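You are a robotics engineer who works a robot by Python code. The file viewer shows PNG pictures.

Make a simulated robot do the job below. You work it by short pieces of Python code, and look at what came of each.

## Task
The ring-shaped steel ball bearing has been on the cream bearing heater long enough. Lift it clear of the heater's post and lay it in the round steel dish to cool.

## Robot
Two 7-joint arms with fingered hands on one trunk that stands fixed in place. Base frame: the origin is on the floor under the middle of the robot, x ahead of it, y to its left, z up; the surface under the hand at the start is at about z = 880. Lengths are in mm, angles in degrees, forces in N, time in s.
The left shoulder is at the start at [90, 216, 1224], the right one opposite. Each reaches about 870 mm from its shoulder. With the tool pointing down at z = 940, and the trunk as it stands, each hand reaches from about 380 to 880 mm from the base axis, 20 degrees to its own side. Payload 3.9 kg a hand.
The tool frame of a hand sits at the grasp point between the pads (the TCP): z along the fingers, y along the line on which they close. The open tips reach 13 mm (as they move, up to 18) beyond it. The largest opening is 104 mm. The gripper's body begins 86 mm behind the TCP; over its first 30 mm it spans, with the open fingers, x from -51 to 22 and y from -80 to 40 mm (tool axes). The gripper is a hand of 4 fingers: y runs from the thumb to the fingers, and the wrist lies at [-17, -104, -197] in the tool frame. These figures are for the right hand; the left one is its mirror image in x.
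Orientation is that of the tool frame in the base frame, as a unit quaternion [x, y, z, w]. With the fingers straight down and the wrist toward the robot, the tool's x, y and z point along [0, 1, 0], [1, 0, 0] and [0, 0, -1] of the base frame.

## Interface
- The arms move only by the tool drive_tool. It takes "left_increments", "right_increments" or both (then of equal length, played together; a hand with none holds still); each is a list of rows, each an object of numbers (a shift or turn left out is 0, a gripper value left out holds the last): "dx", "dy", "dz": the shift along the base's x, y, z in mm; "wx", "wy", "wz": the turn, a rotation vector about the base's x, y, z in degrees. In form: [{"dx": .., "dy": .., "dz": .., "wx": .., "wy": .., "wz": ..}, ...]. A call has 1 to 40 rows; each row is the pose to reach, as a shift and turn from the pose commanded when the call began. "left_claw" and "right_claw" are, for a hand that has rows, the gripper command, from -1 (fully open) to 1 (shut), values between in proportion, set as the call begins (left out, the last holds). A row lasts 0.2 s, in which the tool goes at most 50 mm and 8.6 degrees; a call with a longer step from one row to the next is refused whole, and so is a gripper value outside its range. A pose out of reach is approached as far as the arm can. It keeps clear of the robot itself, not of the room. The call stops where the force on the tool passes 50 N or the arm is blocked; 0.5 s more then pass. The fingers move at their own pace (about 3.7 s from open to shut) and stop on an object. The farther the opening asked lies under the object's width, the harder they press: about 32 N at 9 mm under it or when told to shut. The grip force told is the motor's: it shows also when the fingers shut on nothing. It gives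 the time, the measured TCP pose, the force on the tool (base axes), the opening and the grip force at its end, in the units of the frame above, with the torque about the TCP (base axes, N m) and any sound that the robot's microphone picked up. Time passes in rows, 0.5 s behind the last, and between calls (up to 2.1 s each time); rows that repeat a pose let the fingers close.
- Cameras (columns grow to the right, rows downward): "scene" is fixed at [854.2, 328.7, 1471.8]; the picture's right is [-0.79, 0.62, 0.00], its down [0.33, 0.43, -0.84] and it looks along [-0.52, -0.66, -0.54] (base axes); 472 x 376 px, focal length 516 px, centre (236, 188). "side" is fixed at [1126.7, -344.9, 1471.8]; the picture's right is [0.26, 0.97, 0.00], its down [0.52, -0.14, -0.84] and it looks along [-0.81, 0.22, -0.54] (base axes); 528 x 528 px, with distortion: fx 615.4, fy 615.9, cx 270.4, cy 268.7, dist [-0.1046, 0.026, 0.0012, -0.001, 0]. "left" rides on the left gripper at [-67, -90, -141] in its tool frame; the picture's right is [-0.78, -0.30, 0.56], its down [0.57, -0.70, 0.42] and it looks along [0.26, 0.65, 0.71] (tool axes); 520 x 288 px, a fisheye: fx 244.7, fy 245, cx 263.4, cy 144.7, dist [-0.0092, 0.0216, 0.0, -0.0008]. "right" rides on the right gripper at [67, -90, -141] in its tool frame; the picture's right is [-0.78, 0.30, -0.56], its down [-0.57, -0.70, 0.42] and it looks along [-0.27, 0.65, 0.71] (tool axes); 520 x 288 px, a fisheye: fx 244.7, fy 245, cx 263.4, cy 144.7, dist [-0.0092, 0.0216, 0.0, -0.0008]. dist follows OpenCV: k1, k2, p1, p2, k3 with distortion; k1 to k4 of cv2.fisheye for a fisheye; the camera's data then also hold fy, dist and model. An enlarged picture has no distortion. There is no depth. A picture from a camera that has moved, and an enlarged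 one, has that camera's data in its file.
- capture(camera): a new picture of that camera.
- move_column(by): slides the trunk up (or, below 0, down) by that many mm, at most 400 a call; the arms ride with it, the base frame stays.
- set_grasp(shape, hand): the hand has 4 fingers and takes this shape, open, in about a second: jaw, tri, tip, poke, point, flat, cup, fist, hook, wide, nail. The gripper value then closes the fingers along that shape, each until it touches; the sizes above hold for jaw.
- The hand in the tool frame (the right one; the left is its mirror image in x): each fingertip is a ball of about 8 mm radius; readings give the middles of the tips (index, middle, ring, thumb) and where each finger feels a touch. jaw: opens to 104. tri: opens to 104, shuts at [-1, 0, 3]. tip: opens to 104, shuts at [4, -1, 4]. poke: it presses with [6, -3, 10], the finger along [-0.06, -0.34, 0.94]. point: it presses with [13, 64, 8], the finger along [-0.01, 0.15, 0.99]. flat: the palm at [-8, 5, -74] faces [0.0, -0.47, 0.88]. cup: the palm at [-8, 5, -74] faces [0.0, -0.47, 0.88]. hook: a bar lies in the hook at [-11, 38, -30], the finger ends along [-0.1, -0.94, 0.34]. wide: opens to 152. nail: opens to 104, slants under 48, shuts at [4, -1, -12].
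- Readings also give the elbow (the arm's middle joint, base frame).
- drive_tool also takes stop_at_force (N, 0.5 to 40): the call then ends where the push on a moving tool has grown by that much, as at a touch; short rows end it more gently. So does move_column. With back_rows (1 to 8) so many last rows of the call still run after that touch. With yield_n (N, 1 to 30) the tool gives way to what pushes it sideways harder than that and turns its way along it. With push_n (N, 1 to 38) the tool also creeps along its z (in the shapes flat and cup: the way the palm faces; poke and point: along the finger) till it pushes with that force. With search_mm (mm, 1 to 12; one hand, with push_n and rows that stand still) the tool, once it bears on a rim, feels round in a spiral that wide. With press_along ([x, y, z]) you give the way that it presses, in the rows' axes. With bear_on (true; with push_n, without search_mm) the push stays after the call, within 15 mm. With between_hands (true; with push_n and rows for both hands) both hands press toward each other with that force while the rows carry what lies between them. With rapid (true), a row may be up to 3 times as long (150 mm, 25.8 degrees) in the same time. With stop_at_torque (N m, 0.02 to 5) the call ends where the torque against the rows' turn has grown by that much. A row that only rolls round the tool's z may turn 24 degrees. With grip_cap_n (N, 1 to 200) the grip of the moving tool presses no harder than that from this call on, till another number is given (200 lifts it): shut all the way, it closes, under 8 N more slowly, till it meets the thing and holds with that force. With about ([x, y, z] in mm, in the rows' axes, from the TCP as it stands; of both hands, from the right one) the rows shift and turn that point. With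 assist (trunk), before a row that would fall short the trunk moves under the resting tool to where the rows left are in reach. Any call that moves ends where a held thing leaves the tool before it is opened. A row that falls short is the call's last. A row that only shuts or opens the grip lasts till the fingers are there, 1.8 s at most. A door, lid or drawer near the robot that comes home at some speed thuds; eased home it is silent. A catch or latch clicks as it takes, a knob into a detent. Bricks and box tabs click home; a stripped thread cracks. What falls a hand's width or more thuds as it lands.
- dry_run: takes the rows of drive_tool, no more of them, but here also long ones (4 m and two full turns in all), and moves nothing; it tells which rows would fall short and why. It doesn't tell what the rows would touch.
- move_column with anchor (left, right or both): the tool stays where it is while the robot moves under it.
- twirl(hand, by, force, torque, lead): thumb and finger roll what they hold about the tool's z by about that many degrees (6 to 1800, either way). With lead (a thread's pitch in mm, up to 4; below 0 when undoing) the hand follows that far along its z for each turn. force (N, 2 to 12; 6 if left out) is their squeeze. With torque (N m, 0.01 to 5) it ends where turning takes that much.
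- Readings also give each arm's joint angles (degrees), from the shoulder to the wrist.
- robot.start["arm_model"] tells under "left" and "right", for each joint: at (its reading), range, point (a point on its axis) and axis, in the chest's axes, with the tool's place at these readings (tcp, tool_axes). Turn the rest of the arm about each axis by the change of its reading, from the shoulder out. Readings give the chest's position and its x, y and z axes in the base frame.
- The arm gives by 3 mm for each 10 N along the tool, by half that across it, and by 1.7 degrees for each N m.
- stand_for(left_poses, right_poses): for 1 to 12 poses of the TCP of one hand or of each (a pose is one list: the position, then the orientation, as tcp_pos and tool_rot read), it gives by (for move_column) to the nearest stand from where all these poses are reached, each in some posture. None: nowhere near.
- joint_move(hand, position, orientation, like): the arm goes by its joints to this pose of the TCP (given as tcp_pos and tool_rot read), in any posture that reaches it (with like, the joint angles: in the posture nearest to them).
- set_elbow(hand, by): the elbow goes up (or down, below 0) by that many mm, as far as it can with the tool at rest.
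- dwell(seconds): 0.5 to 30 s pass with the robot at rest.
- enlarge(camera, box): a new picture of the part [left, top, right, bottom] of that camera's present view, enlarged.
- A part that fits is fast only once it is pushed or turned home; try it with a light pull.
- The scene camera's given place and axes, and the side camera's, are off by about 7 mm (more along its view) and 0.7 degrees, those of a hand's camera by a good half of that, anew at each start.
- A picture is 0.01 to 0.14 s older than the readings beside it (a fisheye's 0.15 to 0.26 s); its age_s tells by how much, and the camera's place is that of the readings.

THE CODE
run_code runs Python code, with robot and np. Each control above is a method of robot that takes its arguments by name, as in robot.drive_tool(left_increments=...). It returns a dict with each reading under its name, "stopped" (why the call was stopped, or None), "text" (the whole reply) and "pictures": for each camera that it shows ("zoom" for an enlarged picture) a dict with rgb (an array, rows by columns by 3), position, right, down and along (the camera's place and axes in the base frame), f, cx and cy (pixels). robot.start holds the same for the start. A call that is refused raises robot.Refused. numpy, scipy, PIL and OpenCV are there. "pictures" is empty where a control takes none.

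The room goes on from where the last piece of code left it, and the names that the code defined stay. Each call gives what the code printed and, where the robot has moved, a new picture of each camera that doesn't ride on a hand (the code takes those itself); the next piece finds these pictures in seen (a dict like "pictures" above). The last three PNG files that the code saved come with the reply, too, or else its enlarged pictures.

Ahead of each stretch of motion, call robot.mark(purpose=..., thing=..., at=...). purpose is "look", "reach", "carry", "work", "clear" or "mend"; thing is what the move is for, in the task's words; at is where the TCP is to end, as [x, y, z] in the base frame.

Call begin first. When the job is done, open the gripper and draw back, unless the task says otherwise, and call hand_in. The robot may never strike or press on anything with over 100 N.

Request:
begin()

```text
The code runs in /workdir/runs/start0.
time: 0.0
left_tcp_pos: [591.3, -2.2, 1241.2]
left_tool_rot: [0.707, 0.707, 0.0, 0.0]
left_ft_force: [0.1, -0.4, 0.3]
left_torque: [-0.03, -0.02, -0.01]
left_opening: 103.7
left_grip_force: 0.1
left_shape: jaw
left_fingertips: [[-11.5, 59.0, 3.0], [11.3, 61.0, 3.4], [35.3, 59.5, -0.1], [0.4, -60.2, 0.6]]
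left_joint angles: [96.6, 45.2, -58.5, 100.5, 70.9, -96.4, 72.5]
left_elbow: [353.3, 311.9, 1304.8]
right_tcp_pos: [474.5, -379.4, 1181.4]
right_tool_rot: [0.707, 0.707, -0.001, 0.0]
right_ft_force: [0.1, 0.4, -1.2]
right_torque: [-0.02, -0.03, 0.02]
right_opening: 103.4
right_grip_force: 0.0
right_shape: jaw
right_fingertips: [[12.4, 58.6, 2.8], [-10.7, 60.3, 4.1], [-35.0, 58.5, -0.1], [-0.9, -60.4, 1.0]]
right_joint angles: [3.3, 81.3, 29.4, 127.9, 80.9, -91.0, 34.1]
right_elbow: [102.3, -510.8, 1174.9]
trunk travel left (down, up): [-655.0, 285.0]
chest position: [-0.5, -1.0, 1203.2]
chest axes: [[1.0, -0.0002, -0.0002], [0.0002, 1.0, 0.0001], [0.0002, -0.0001, 1.0]]
at 0 s; pictures: scene, side
```

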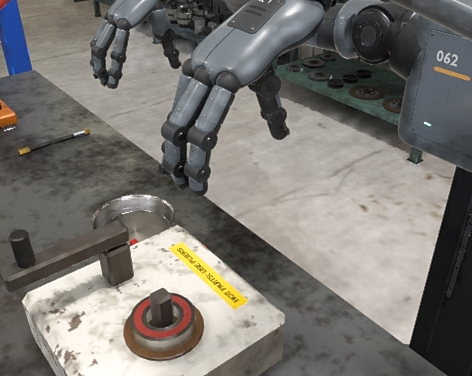

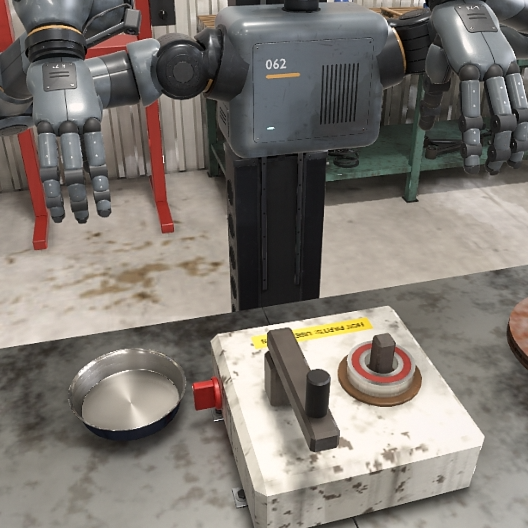

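```python
from PIL import Image
import json
print(robot.start.keys())
print(robot.start['arm_model'])
def save(p,name,scale=1):
    im=Image.fromarray(np.asarray(p['rgb']).astype(np.uint8))
    if scale!=1: im=im.resize((int(im.width*scale),int(im.height*scale)),Image.LANCZOS)
    im.save(name)
r=robot.enlarge(camera='scene',box=[160,225,270,325])
print(r['text'])
save(r['pictures']['zoom'],'a.png')
l=robot.capture(camera='left'); rr=robot.capture(camera='right')
print(l['text'],rr['text'])
save(l['pictures']['left'],'l.png',2);save(rr['pictures']['right'],'r.png',2)
print({k:v for k,v in l['pictures']['left'].items() if k!='rgb'})
```

```text
dict_keys(['stopped', 'text', 'time', 'left_tcp_pos', 'left_tool_rot', 'left_ft_force', 'left_torque', 'left_opening', 'left_grip_force', 'left_shape', 'left_fingertips', 'left_joint angles', 'left_elbow', 'right_tcp_pos', 'right_tool_rot', 'right_ft_force', 'right_torque', 'right_opening', 'right_grip_force', 'right_shape', 'right_fingertips', 'right_joint angles', 'right_elbow', 'trunk travel left (down, up)', 'chest position', 'chest axes', 'pictures', 'arm_model'])
{'left': {'at': [96.6, 45.16, -58.5, 100.47, 70.94, -96.38, 72.5], 'range': [[-66.0, 170.0], [-23.0, 147.0], [-147.0, 147.0], [2.0, 144.0], [-164.0, 164.0], [-115.0, 115.0], [-172.0, 172.0]], 'point': [[69.8, 153.7, 0.1], [90.2, 216.4, 21.9], [166.3, 252.7, 42.4], [353.9, 311.0, 99.5], [400.2, 215.1, 137.5], [487.0, 14.0, 235.2], [520.1, 14.0, 191.3]], 'axis': [[0.0001, -0.9554, -0.2954], [-0.1151, -0.2934, 0.949], [-0.8773, -0.4182, -0.2357], [0.3416, -0.199, -0.9186], [-0.1722, 0.9475, -0.2693], [-0.7617, -0.3015, -0.5735], [-0.6016, 0.0004, 0.7988]], 'slides': [False, False, False, False, False, False, False], 'tcp': [591.4, -2.9, 38.7], 'tool_axes': [[-0.0004, 1.0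, -0.0007], [1.0, 0.0004, -0.0003], [-0.0003, -0.0007, -1.0]]}, 'right': {'at': [3.29, 81.32, 29.41, 127.89, 80.92, -91.0, 34.07], 'range': [[-66.0, 170.0], [-23.0, 147.0], [-147.0, 147.0], [2.0, 144.0], [-164.0, 164.0], [-115.0, 115.0], [-172.0, 172.0]], 'point': [[69.8, -153.4, 0.1], [71.0, -222.9, 0.1], [73.1, -308.6, -12.9], [103.4, -510.5, -27.4], [190.4, -473.7, 34.7], [368.7, -394.9, 174.3], [401.9, -394.9, 130.4]], 'axis': [[-0.0001, -0.9553, 0.2956], [-0.9983, -0.017, -0.0551], [0.0251, -0.9884, -0.1501], [-0.5355, -0.1401, 0.8329], [0.6508, 0.5601, 0.5126], [0.4471, -0.8284, 0.3375], [0.6023, -0.0002, -0.7983]], 'slides': [False, False, False, False, False, False, False], 'tcp': [473.3, -378.1, -22.2], 'tool_axes': [[0.0002, 1.0, -0.0001], [1.0, -0.0002, 0.0006], [0.0006, -0.0001, -1.0]]}}
3.76 times; it has an f, cx and cy of its own
taken taken
{'position': array([ 501.6,  -70.3, 1381.2]), 'right': array([-0.2972, -0.7756, -0.5568]), 'down': array([-0.7006,  0.5734, -0.4247]), 'along': array([ 0.6487,  0.2639, -0.7139]), 'f': 244.7, 'cx': 263.4, 'cy': 144.7, 'fy': 245.0, 'dist': array([-0.0092,  0.0216,  0.    , -0.0008]), 'model': 'fisheye', 'age_s': 0.206}
at 0 s; pictures: a.png, l.png, r.png
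```

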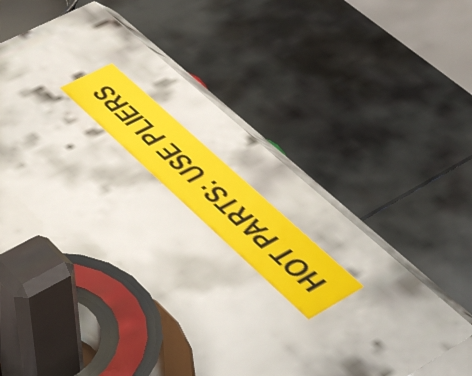

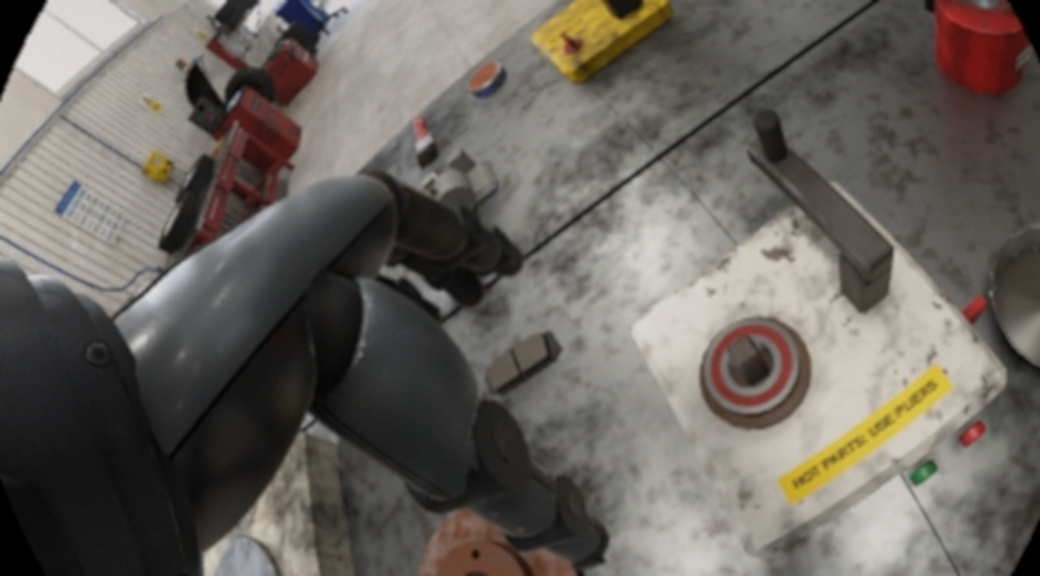

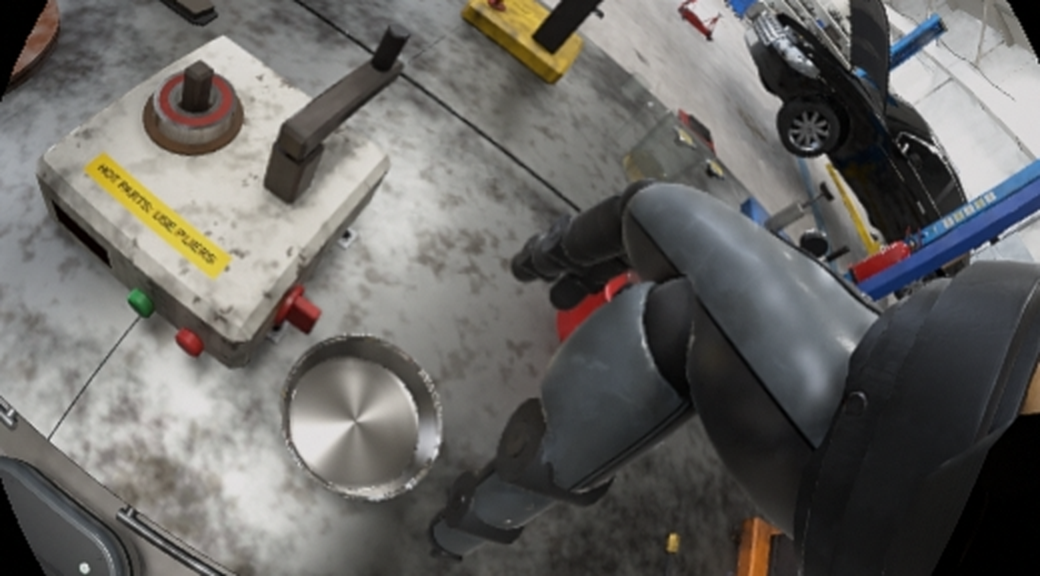

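```python
def zoom(cam,box,name=None,scale=1):
    r=robot.enlarge(camera=cam,box=box)
    p=r['pictures']['zoom']
    if name: save(p,name,scale)
    return p
def sheet(ps,name,cols=2,scale=1):
    ims=[Image.fromarray(np.asarray(p['rgb']).astype(np.uint8)) for p in ps]
    w=max(i.width for i in ims);h=max(i.height for i in ims)
    rows=(len(ims)+cols-1)//cols
    S=Image.new('RGB',(w*cols,h*rows))
    for k,i in enumerate(ims): S.paste(i,((k%cols)*w,(k//cols)*h))
    if scale!=1: S=S.resize((int(S.width*scale),int(S.height*scale)),Image.LANCZOS)
    S.save(name)
ps=[zoom('left',b) for b in [[160,20,340,120],[160,100,340,200],[90,188,270,288],[340,0,520,100]]]
sheet(ps,'a.png',scale=1.3)
ps=[zoom('right',b) for b in [[0,0,180,100],[200,0,380,100],[280,188,460,288],[0,188,180,288]]]
sheet(ps,'b.png',scale=1.3)
ps=[zoom('scene',b) for b in [[0,60,150,180],[0,170,200,330]]]+[zoom('side',b) for b in [[378,240,528,390],[0,330,198,528]]]
sheet(ps,'c.png')
```

```text
at 0 s; pictures: a.png, b.png, c.png
```

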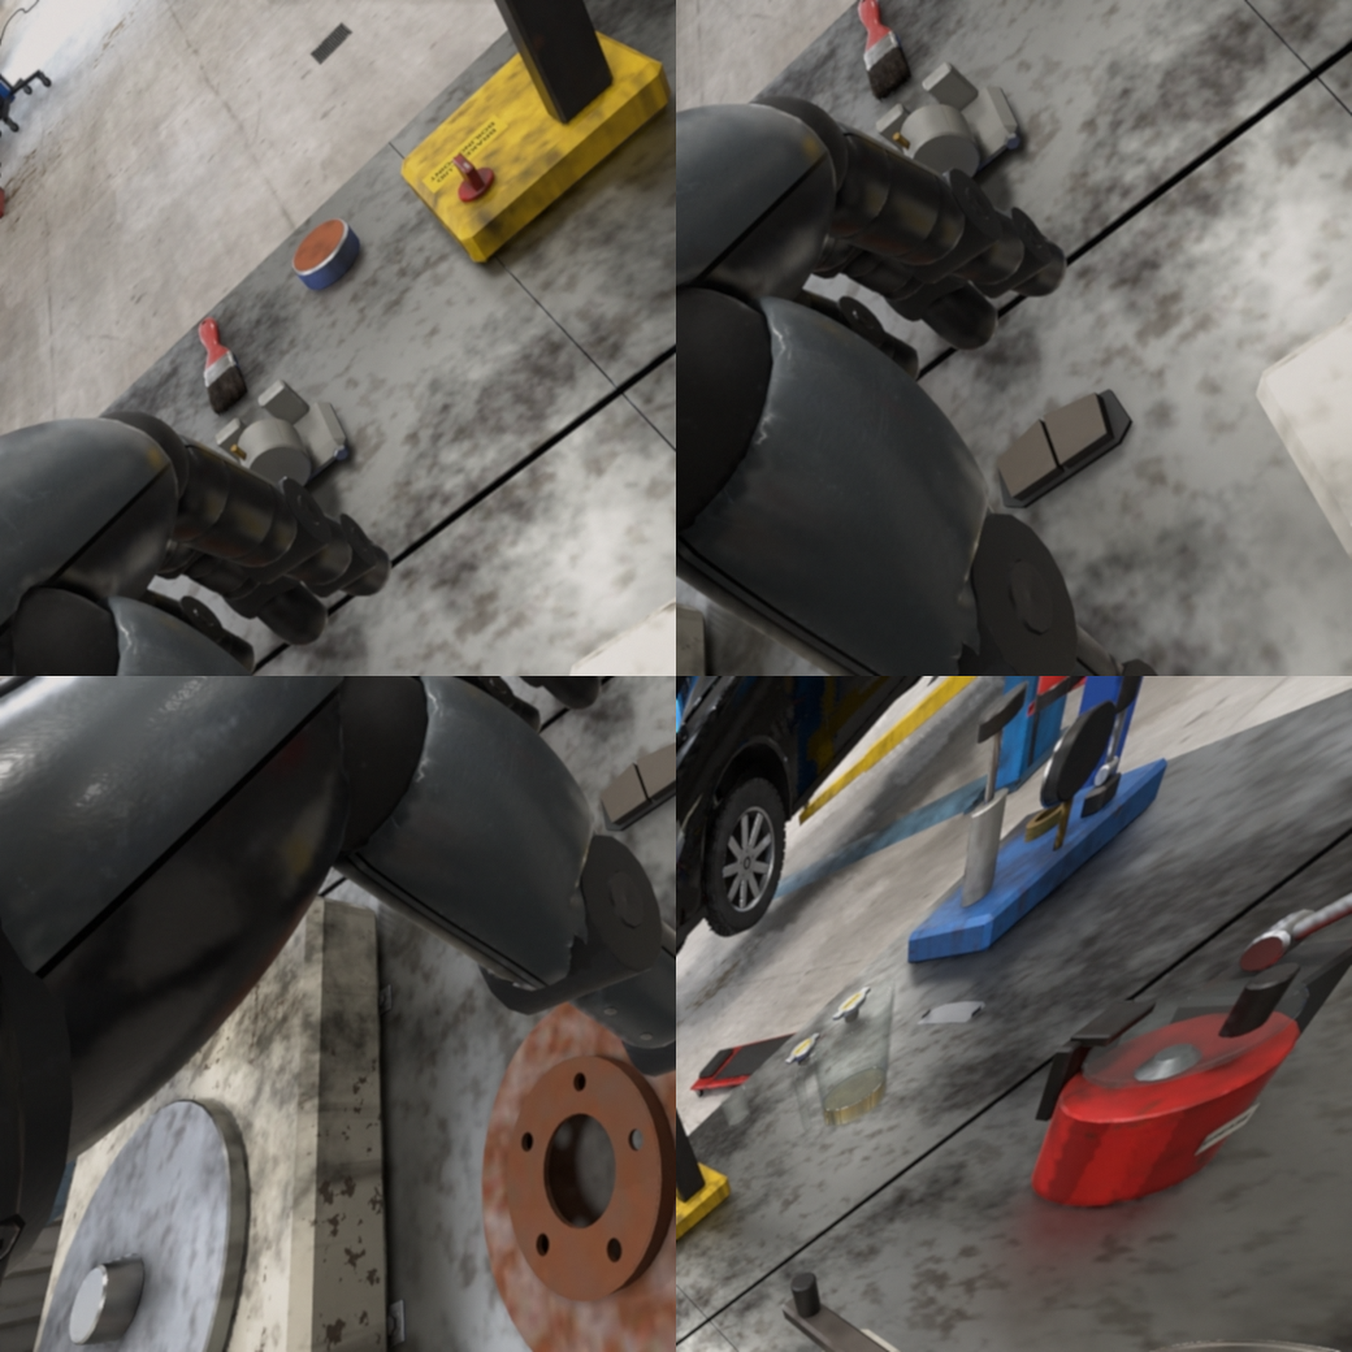

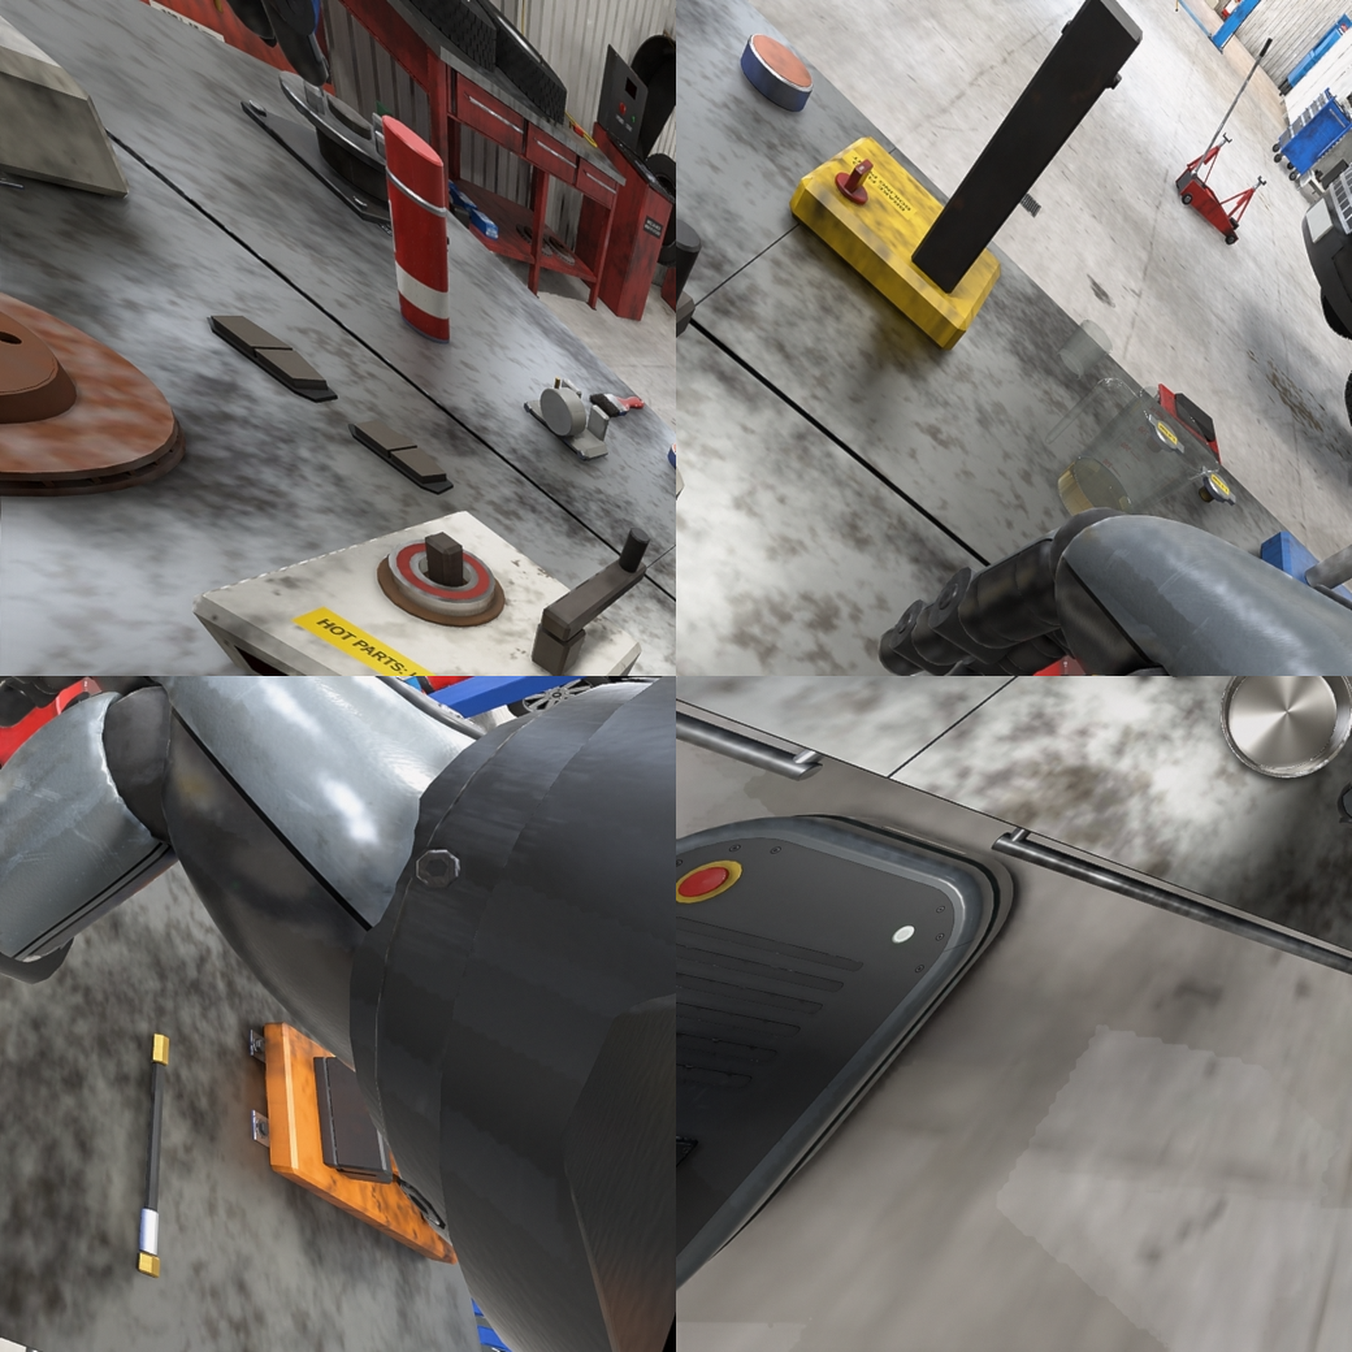

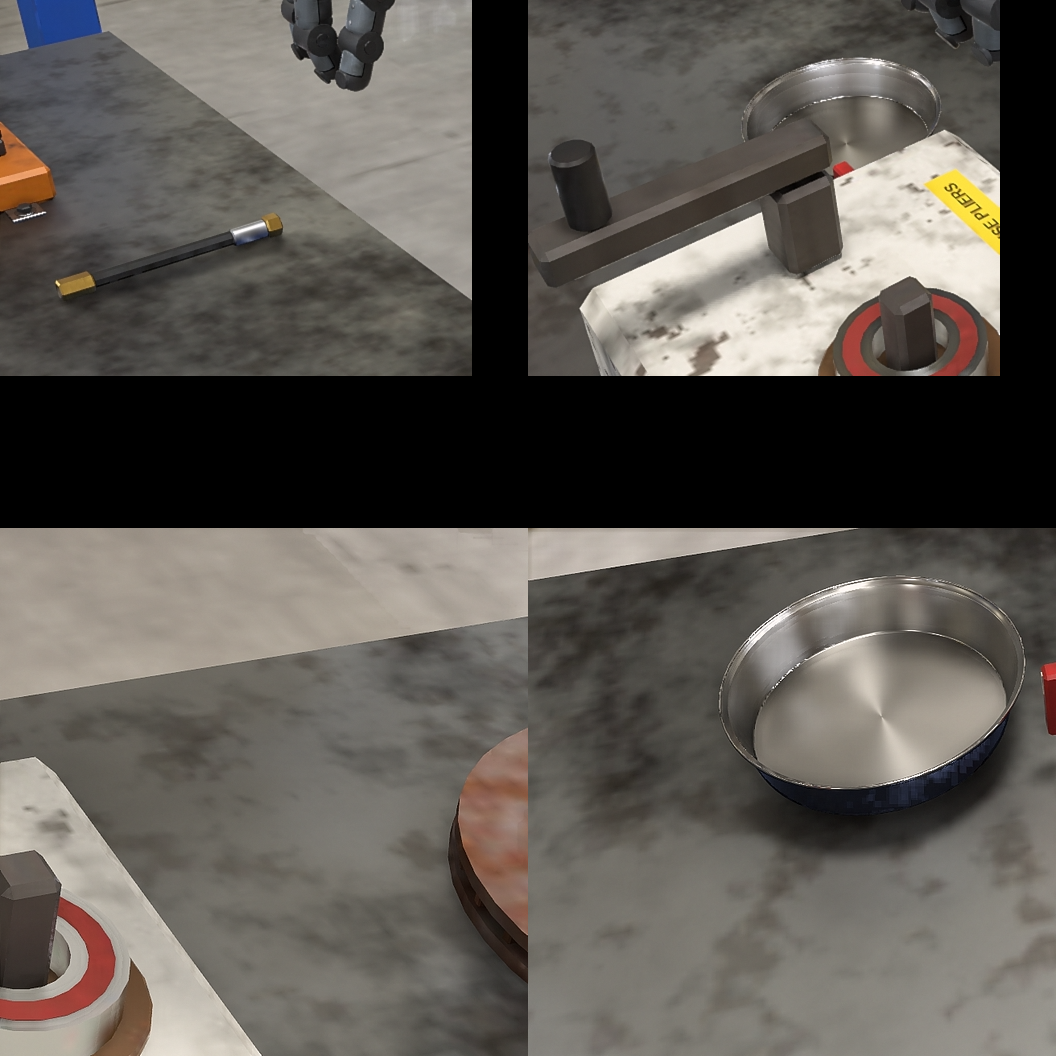

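```python
ps=[zoom('right',b) for b in [[10,70,130,190],[230,80,370,220]]]+[zoom('left',b) for b in [[280,188,520,288],[400,30,520,230]]]
sheet(ps,'a.png',scale=1.3)
ps=[zoom('side',b) for b in [[330,315,430,415],[55,325,195,465]]]+[zoom('scene',b) for b in [[110,280,220,370],[80,175,190,265]]]
sheet(ps,'b.png',scale=1.3)
ps2=[zoom('left',b) for b in [[335,145,420,230],[470,100,520,200]]]+[zoom('right',b) for b in [[60,15,140,95],[130,155,235,260]]]
sheet(ps2,'c.png',scale=1.3)
for p in ps+ps2: print({k:(v if k!='rgb' else v.shape) for k,v in p.items()})
```

```text
{'position': array([1126.7, -344.9, 1471.8]), 'right': array([0.2575, 0.9663, 0.    ]), 'down': array([ 0.5236, -0.1395, -0.8405]), 'along': array([-0.8121,  0.2164, -0.5419]), 'f': 3183.7, 'cx': -309.0, 'cy': -238.6, 'age_s': 0.082, 'rgb': (528, 528, 3)}
{'position': array([1126.7, -344.9, 1471.8]), 'right': array([0.2575, 0.9663, 0.    ]), 'down': array([ 0.5236, -0.1395, -0.8405]), 'along': array([-0.8121,  0.2164, -0.5419]), 'f': 2248.7, 'cx': 803.9, 'cy': -205.0, 'age_s': 0.082, 'rgb': (528, 528, 3)}
{'position': array([ 854.2,  328.7, 1471.8]), 'right': array([-0.787 ,  0.6169,  0.    ]), 'down': array([ 0.3335,  0.4255, -0.8413]), 'along': array([-0.519 , -0.6621, -0.5406]), 'f': 2157.9, 'cx': 532.6, 'cy': -384.4, 'age_s': 0.096, 'rgb': (376, 472, 3)}
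{'position': array([ 854.2,  328.7, 1471.8]), 'right': array([-0.787 ,  0.6169,  0.    ]), 'down': array([ 0.3335,  0.4255, -0.8413]), 'along': array([-0.519 , -0.6621, -0.5406]), 'f': 2157.9, 'cx': 658.0, 'cy': 54.3, 'age_s': 0.096, 'rgb': (376, 472, 3)}
{'position': array([ 501.6,  -70.3, 1381.2]), 'right': array([-0.2972, -0.7756, -0.5568]), 'down': array([-0.7006,  0.5734, -0.4247]), 'along': array([ 0.6487,  0.2639, -0.7139]), 'f': 1081.2, 'cx': -326.4, 'cy': 29.1, 'age_s': 0.206, 'rgb': (520, 520, 3)}
{'position': array([ 501.6,  -70.3, 1381.2]), 'right': array([-0.2972, -0.7756, -0.5568]), 'down': array([-0.7006,  0.5734, -0.4247]), 'along': array([ 0.6487,  0.2639, -0.7139]), 'f': 775.3, 'cx': -844.4, 'cy': 230.9, 'age_s': 0.206, 'rgb': (520, 520, 3)}
{'position': array([ 383.9, -312.4, 1321.8]), 'right': array([ 0.2945, -0.7765,  0.557 ]), 'down': array([-0.7022, -0.5712, -0.4251]), 'along': array([ 0.6482, -0.2659, -0.7134]), 'f': 759.9, 'cx': 946.3, 'cy': 647.2, 'age_s': 0.243, 'rgb': (520, 520, 3)}
{'position': array([ 383.9, -312.4, 1321.8]), 'right': array([ 0.2945, -0.7765,  0.557 ]), 'down': array([-0.7022, -0.5712, -0.4251]), 'along': array([ 0.6482, -0.2659, -0.7134]), 'f': 951.3, 'cx': 630.8, 'cy': -32.7, 'age_s': 0.243, 'rgb': (520, 520, 3)}
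at 0 s; pictures: a.png, b.png, c.png
```

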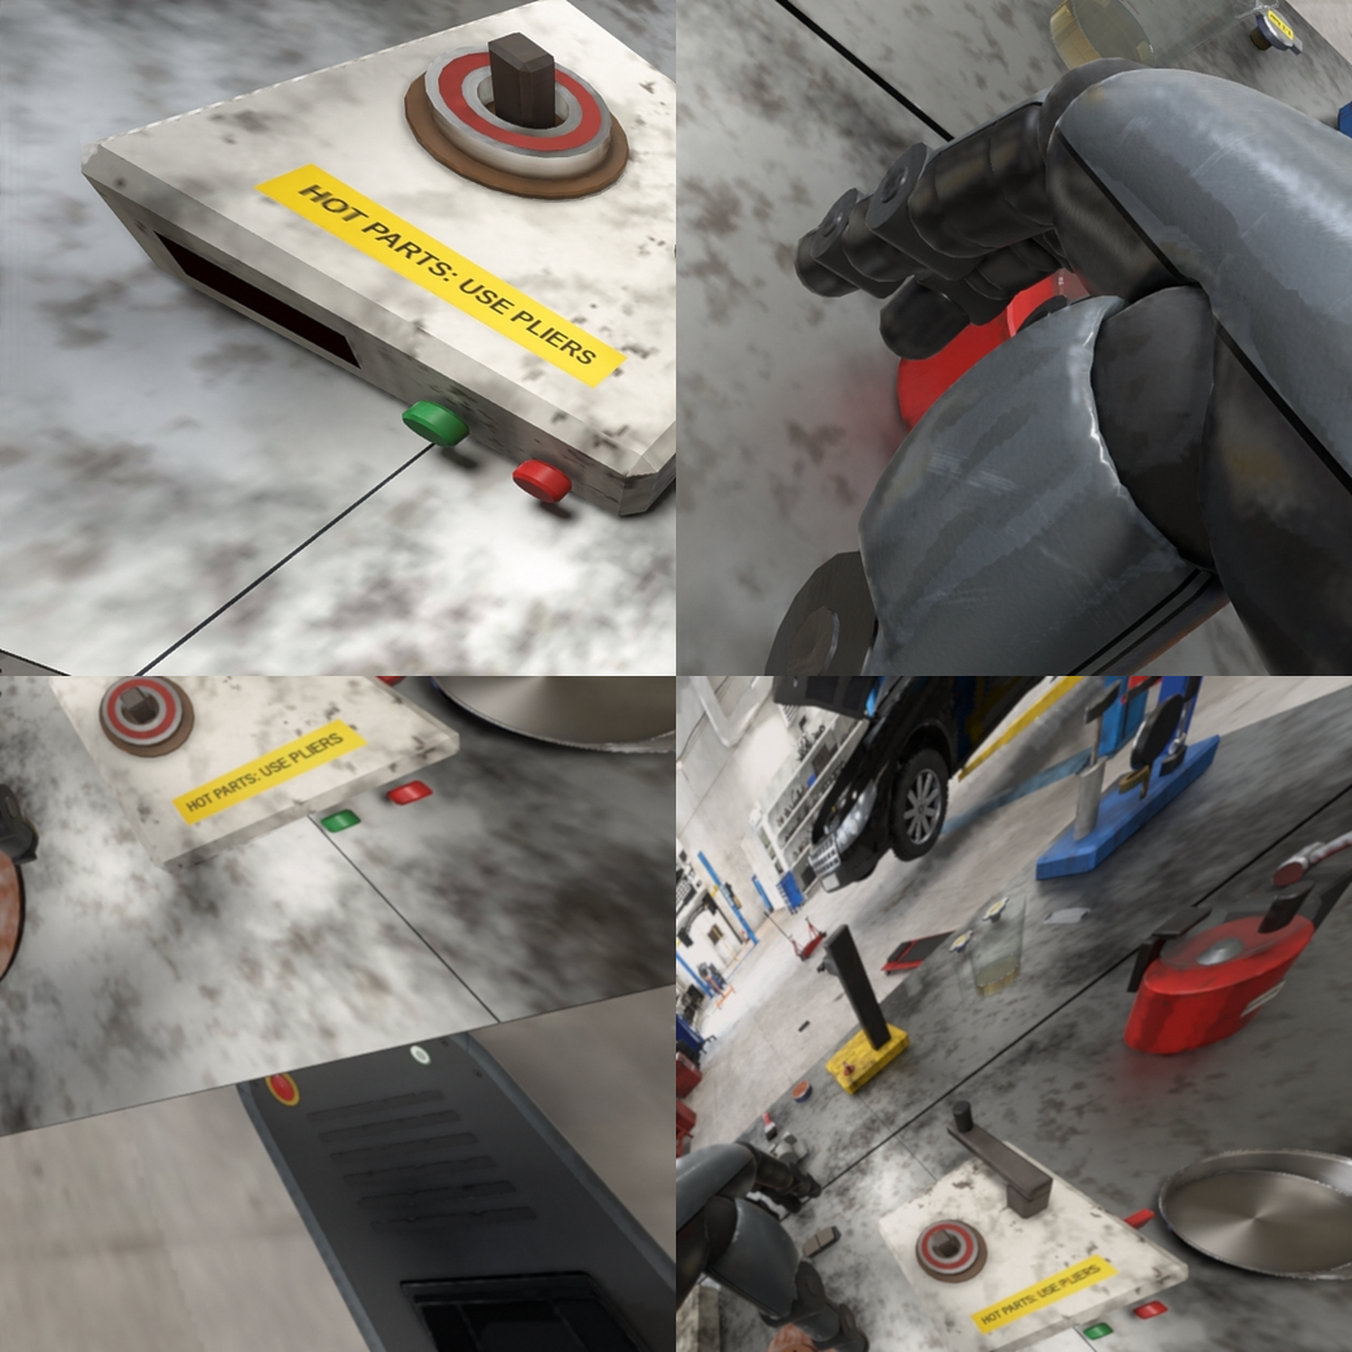

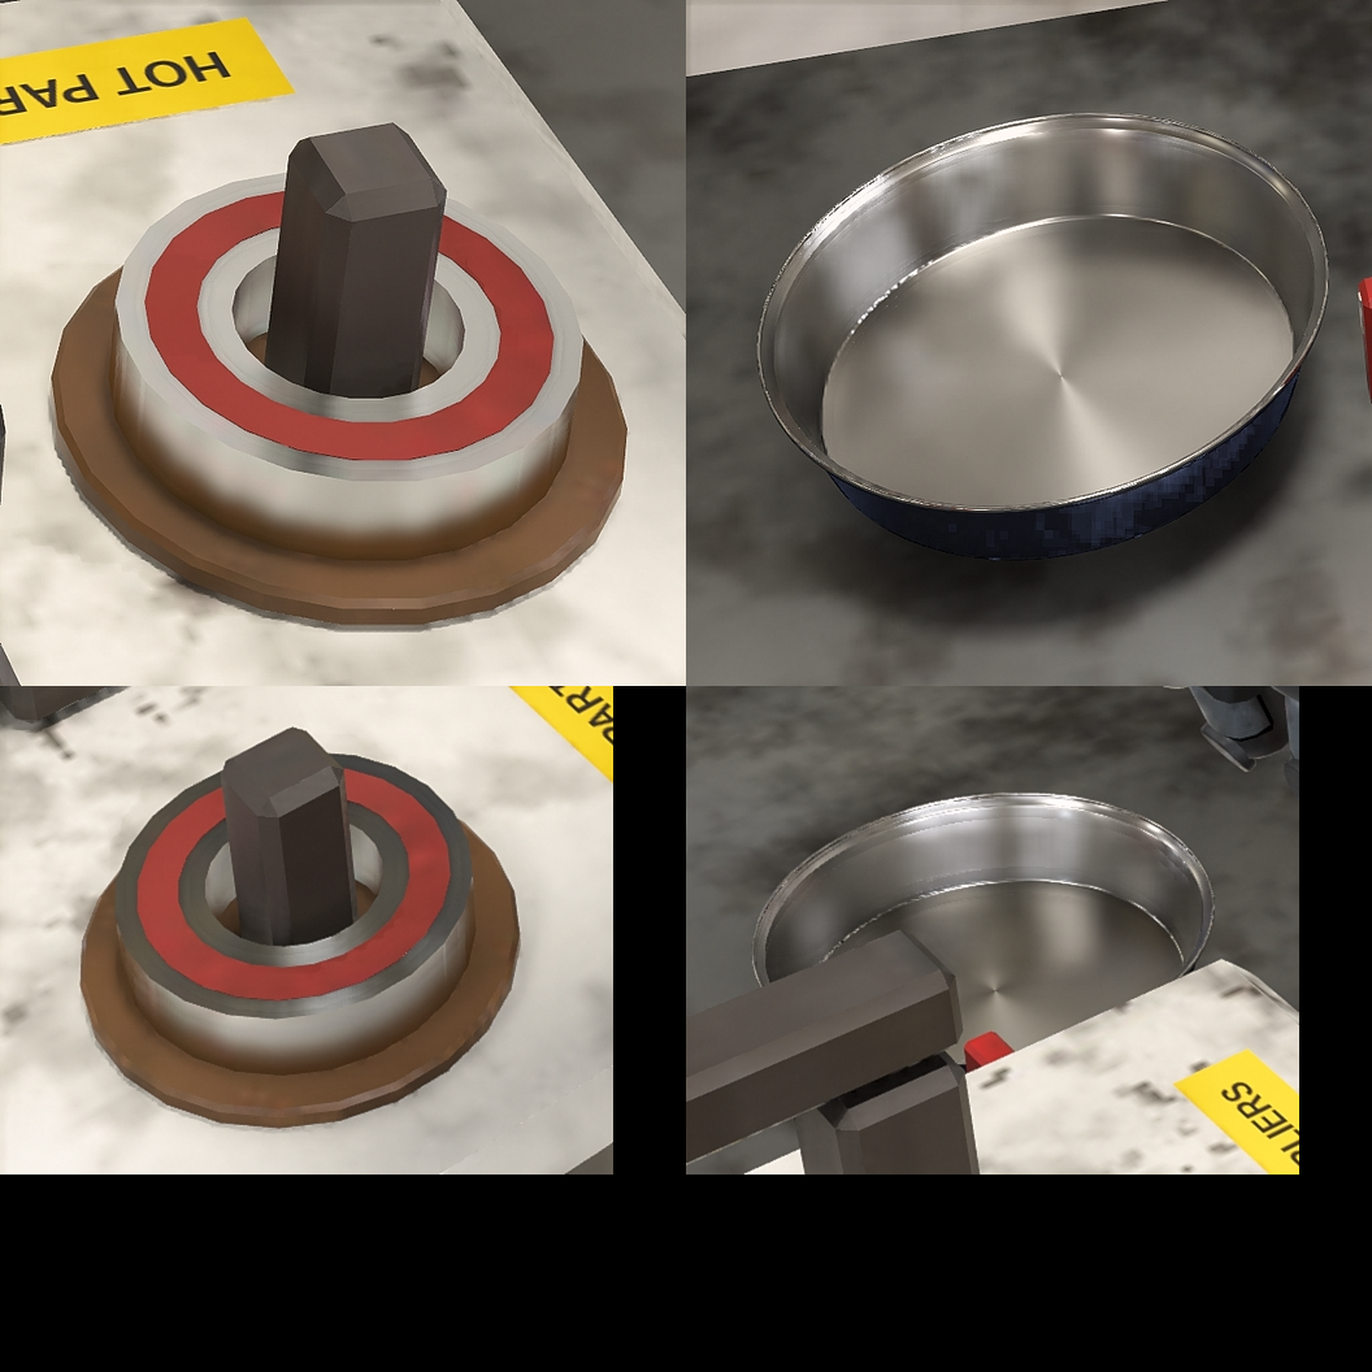

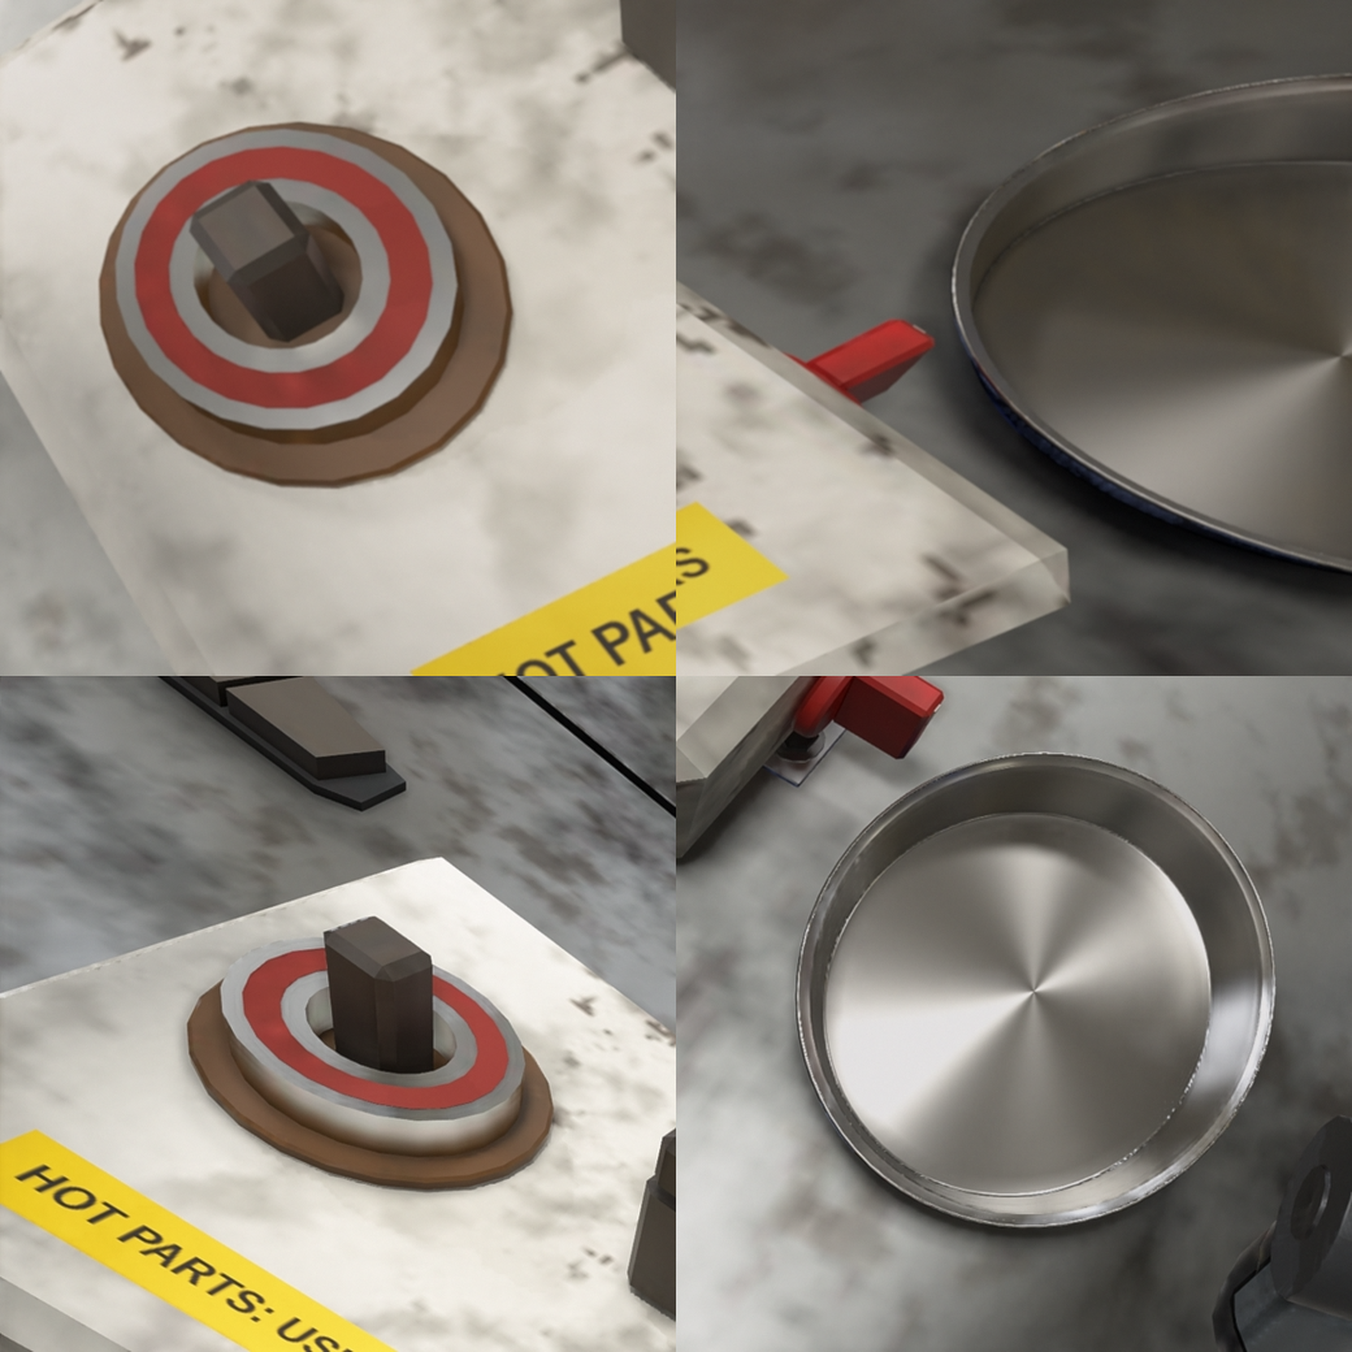

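```python
import cv2
from scipy.optimize import least_squares
from scipy.spatial.transform import Rotation as Rot
def ray(p,u,v):
    d=np.array(p['along'])+np.array(p['right'])*(u-p['cx'])/p['f']+np.array(p['down'])*(v-p['cy'])/p['f']
    return np.array(p['position']),d/np.linalg.norm(d)
def proj(p,X):
    X=np.atleast_2d(X)-np.array(p['position'])
    z=X@np.array(p['along'])
    return np.c_[p['cx']+p['f']*(X@np.array(p['right']))/z,p['cy']+p['f']*(X@np.array(p['down']))/z]
def tri(obs):
    A=np.zeros((3,3));b=np.zeros(3);R=[]
    for p,u,v in obs:
        o,d=ray(p,u,v);M=np.eye(3)-np.outer(d,d);A+=M;b+=M@o;R.append((o,M))
    X=np.linalg.solve(A,b)
    return X.round(1),[(M@(o-X)).round(1) for o,M in R]
def onz(p,u,v,z):
    o,d=ray(p,u,v);return o+d*(z-o[2])/d[2]
sB,sD,cB,cD=ps; lB,lD,rB,rD=ps2
k=1.3
print('dish',tri([(sD,1061/k-528,375/k),(cD,995/k-528,990/k-528),(lD,1342/k-520,356/k),(rD,1034/k-520,991/k-520)]))
print('post top',tri([(sB,368/k,158/k),(cB,283/k,763/k-528),(lB,248/k,228/k),(rB,377/k,942/k-520)]))
def redcont(p):
    im=np.asarray(p['rgb']).astype(float)
    m=((im[...,0]>1.75*im[...,1])&(im[...,0]>90)&(im[...,1]<1.3*im[...,2])).astype(np.uint8)
    m=cv2.morphologyEx(m,cv2.MORPH_OPEN,np.ones((3,3)))
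    n,lab,st,_=cv2.connectedComponentsWithStats(m)
    i=1+np.argmax(st[1:,4]); m=(lab==i).astype(np.uint8)
    c=max(cv2.findContours(m,cv2.RETR_EXTERNAL,cv2.CHAIN_APPROX_NONE)[0],key=len)
    h=cv2.convexHull(c)
    pts=np.array([q[0] for q in c if abs(cv2.pointPolygonTest(h,(float(q[0][0]),float(q[0][1])),True))<1.5],float)
    return pts+0.5
def circfit(P):
    A=np.c_[2*P[:,:2],np.ones(len(P))];s=np.linalg.lstsq(A,(P[:,:2]**2).sum(1),rcond=None)[0]
    r=np.sqrt(s[2]+s[0]**2+s[1]**2);return s[:2],r,np.std(np.linalg.norm(P[:,:2]-s[:2],axis=1))
obs=[]
for n,p in zip('side scene left right'.split(),(sB,cB,lB,rB)):
    pts=redcont(p)
    for z in (990,1000,1010):
        c,r,s=circfit(np.array([onz(p,u,v,z) for u,v in pts]));print(n,z,c.round(1),round(r,2),round(s,2))
    uv=proj(p,[c[0],c[1],z])[0];obs.append((p,*uv))
print(tri(obs))
```

```text
dish (array([ 527.5, -373.7,  893.4]), [array([-1.5,  0.3,  1.5]), array([ 7.1, -4.1,  1.1]), array([-0.3,  0.6, -0.4]), array([-5.4,  3.2, -2.2])])
post top (array([ 640.3,  -81.9, 1027.9]), [array([-2. ,  0.5,  2.5]), array([ 5.2, -2.8,  0.2]), array([1.3, 1.5, 0.5]), array([-4.5,  0.8, -3.2])])
side 990 [633.4 -78.5] 34.89 0.12
side 1000 [643.7 -84.1] 34.16 0.12
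side 1010 [653.9 -89.6] 33.44 0.12
scene 990 [644.8 -86.5] 35.54 0.16
scene 1000 [649.1 -77.9] 34.8 0.15
scene 1010 [653.5 -69.3] 34.06 0.15
left 990 [642.9 -80. ] 34.95 0.13
left 1000 [639.3 -79.7] 34.06 0.13
left 1010 [635.7 -79.5] 33.16 0.12
right 990 [635.6 -81.4] 33.87 0.27
right 1000 [628.  -88.4] 32.85 0.26
right 1010 [620.4 -95.3] 31.83 0.25
(array([640.6, -81.6, 992.4]), [array([-2.1,  0.4,  2.4]), array([ 5.3, -2.8,  0.1]), array([1.4, 1.7, 0.5]), array([-4.5,  0.6, -3. ])])
at 0 s; pictures: none, as the robot has not moved
```

```python
sL=zoom('side',[235,305,390,460]); cL=zoom('scene',[0,205,260,376]); lL=zoom('left',[365,45,490,260]); rL=zoom('right',[35,5,215,145])
cK=zoom('scene',[0,205,140,315]); cLab=zoom('scene',[160,225,270,325])
lLab=zoom('left',[380,175,485,260]); rLab=zoom('right',[35,65,125,145]); lK=zoom('left',[360,45,460,160]); rK=zoom('right',[120,5,220,105])
sheet([sL,cK,lK,rK],'a.png',scale=1.3)
sheet([sL,cLab,lLab,rLab],'b.png',scale=1.3)
sH=zoom('side',[10,110,140,240]); sH2=zoom('side',[408,70,528,190]); cH=zoom('scene',[150,70,310,200]); cH2=zoom('scene',[80,10,190,100])
def tipsW(r,h):
    R=Rot.from_quat(r[h+'_tool_rot']);return R.apply(np.array(r[h+'_fingertips']))+np.array(r[h+'_tcp_pos'])
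def overlay(p,pts,rad=8):
    q=dict(p);im=np.ascontiguousarray(np.asarray(p['rgb']).astype(np.uint8)).copy()
    for X in pts:
        uv=proj(p,X)[0];z=(X-np.array(p['position']))@np.array(p['along'])
        cv2.circle(im,(int(round(uv[0])),int(round(uv[1]))),max(1,int(round(rad*p['f']/z))),(0,255,0),1)
    q['rgb']=im;return q
T=np.r_[tipsW(robot.start,'left'),tipsW(robot.start,'right')]
sheet([overlay(p,T) for p in (sH,sH2,cH,cH2)],'c.png',scale=1.3)
```

```text
at 0 s; pictures: a.png, b.png, c.png
```

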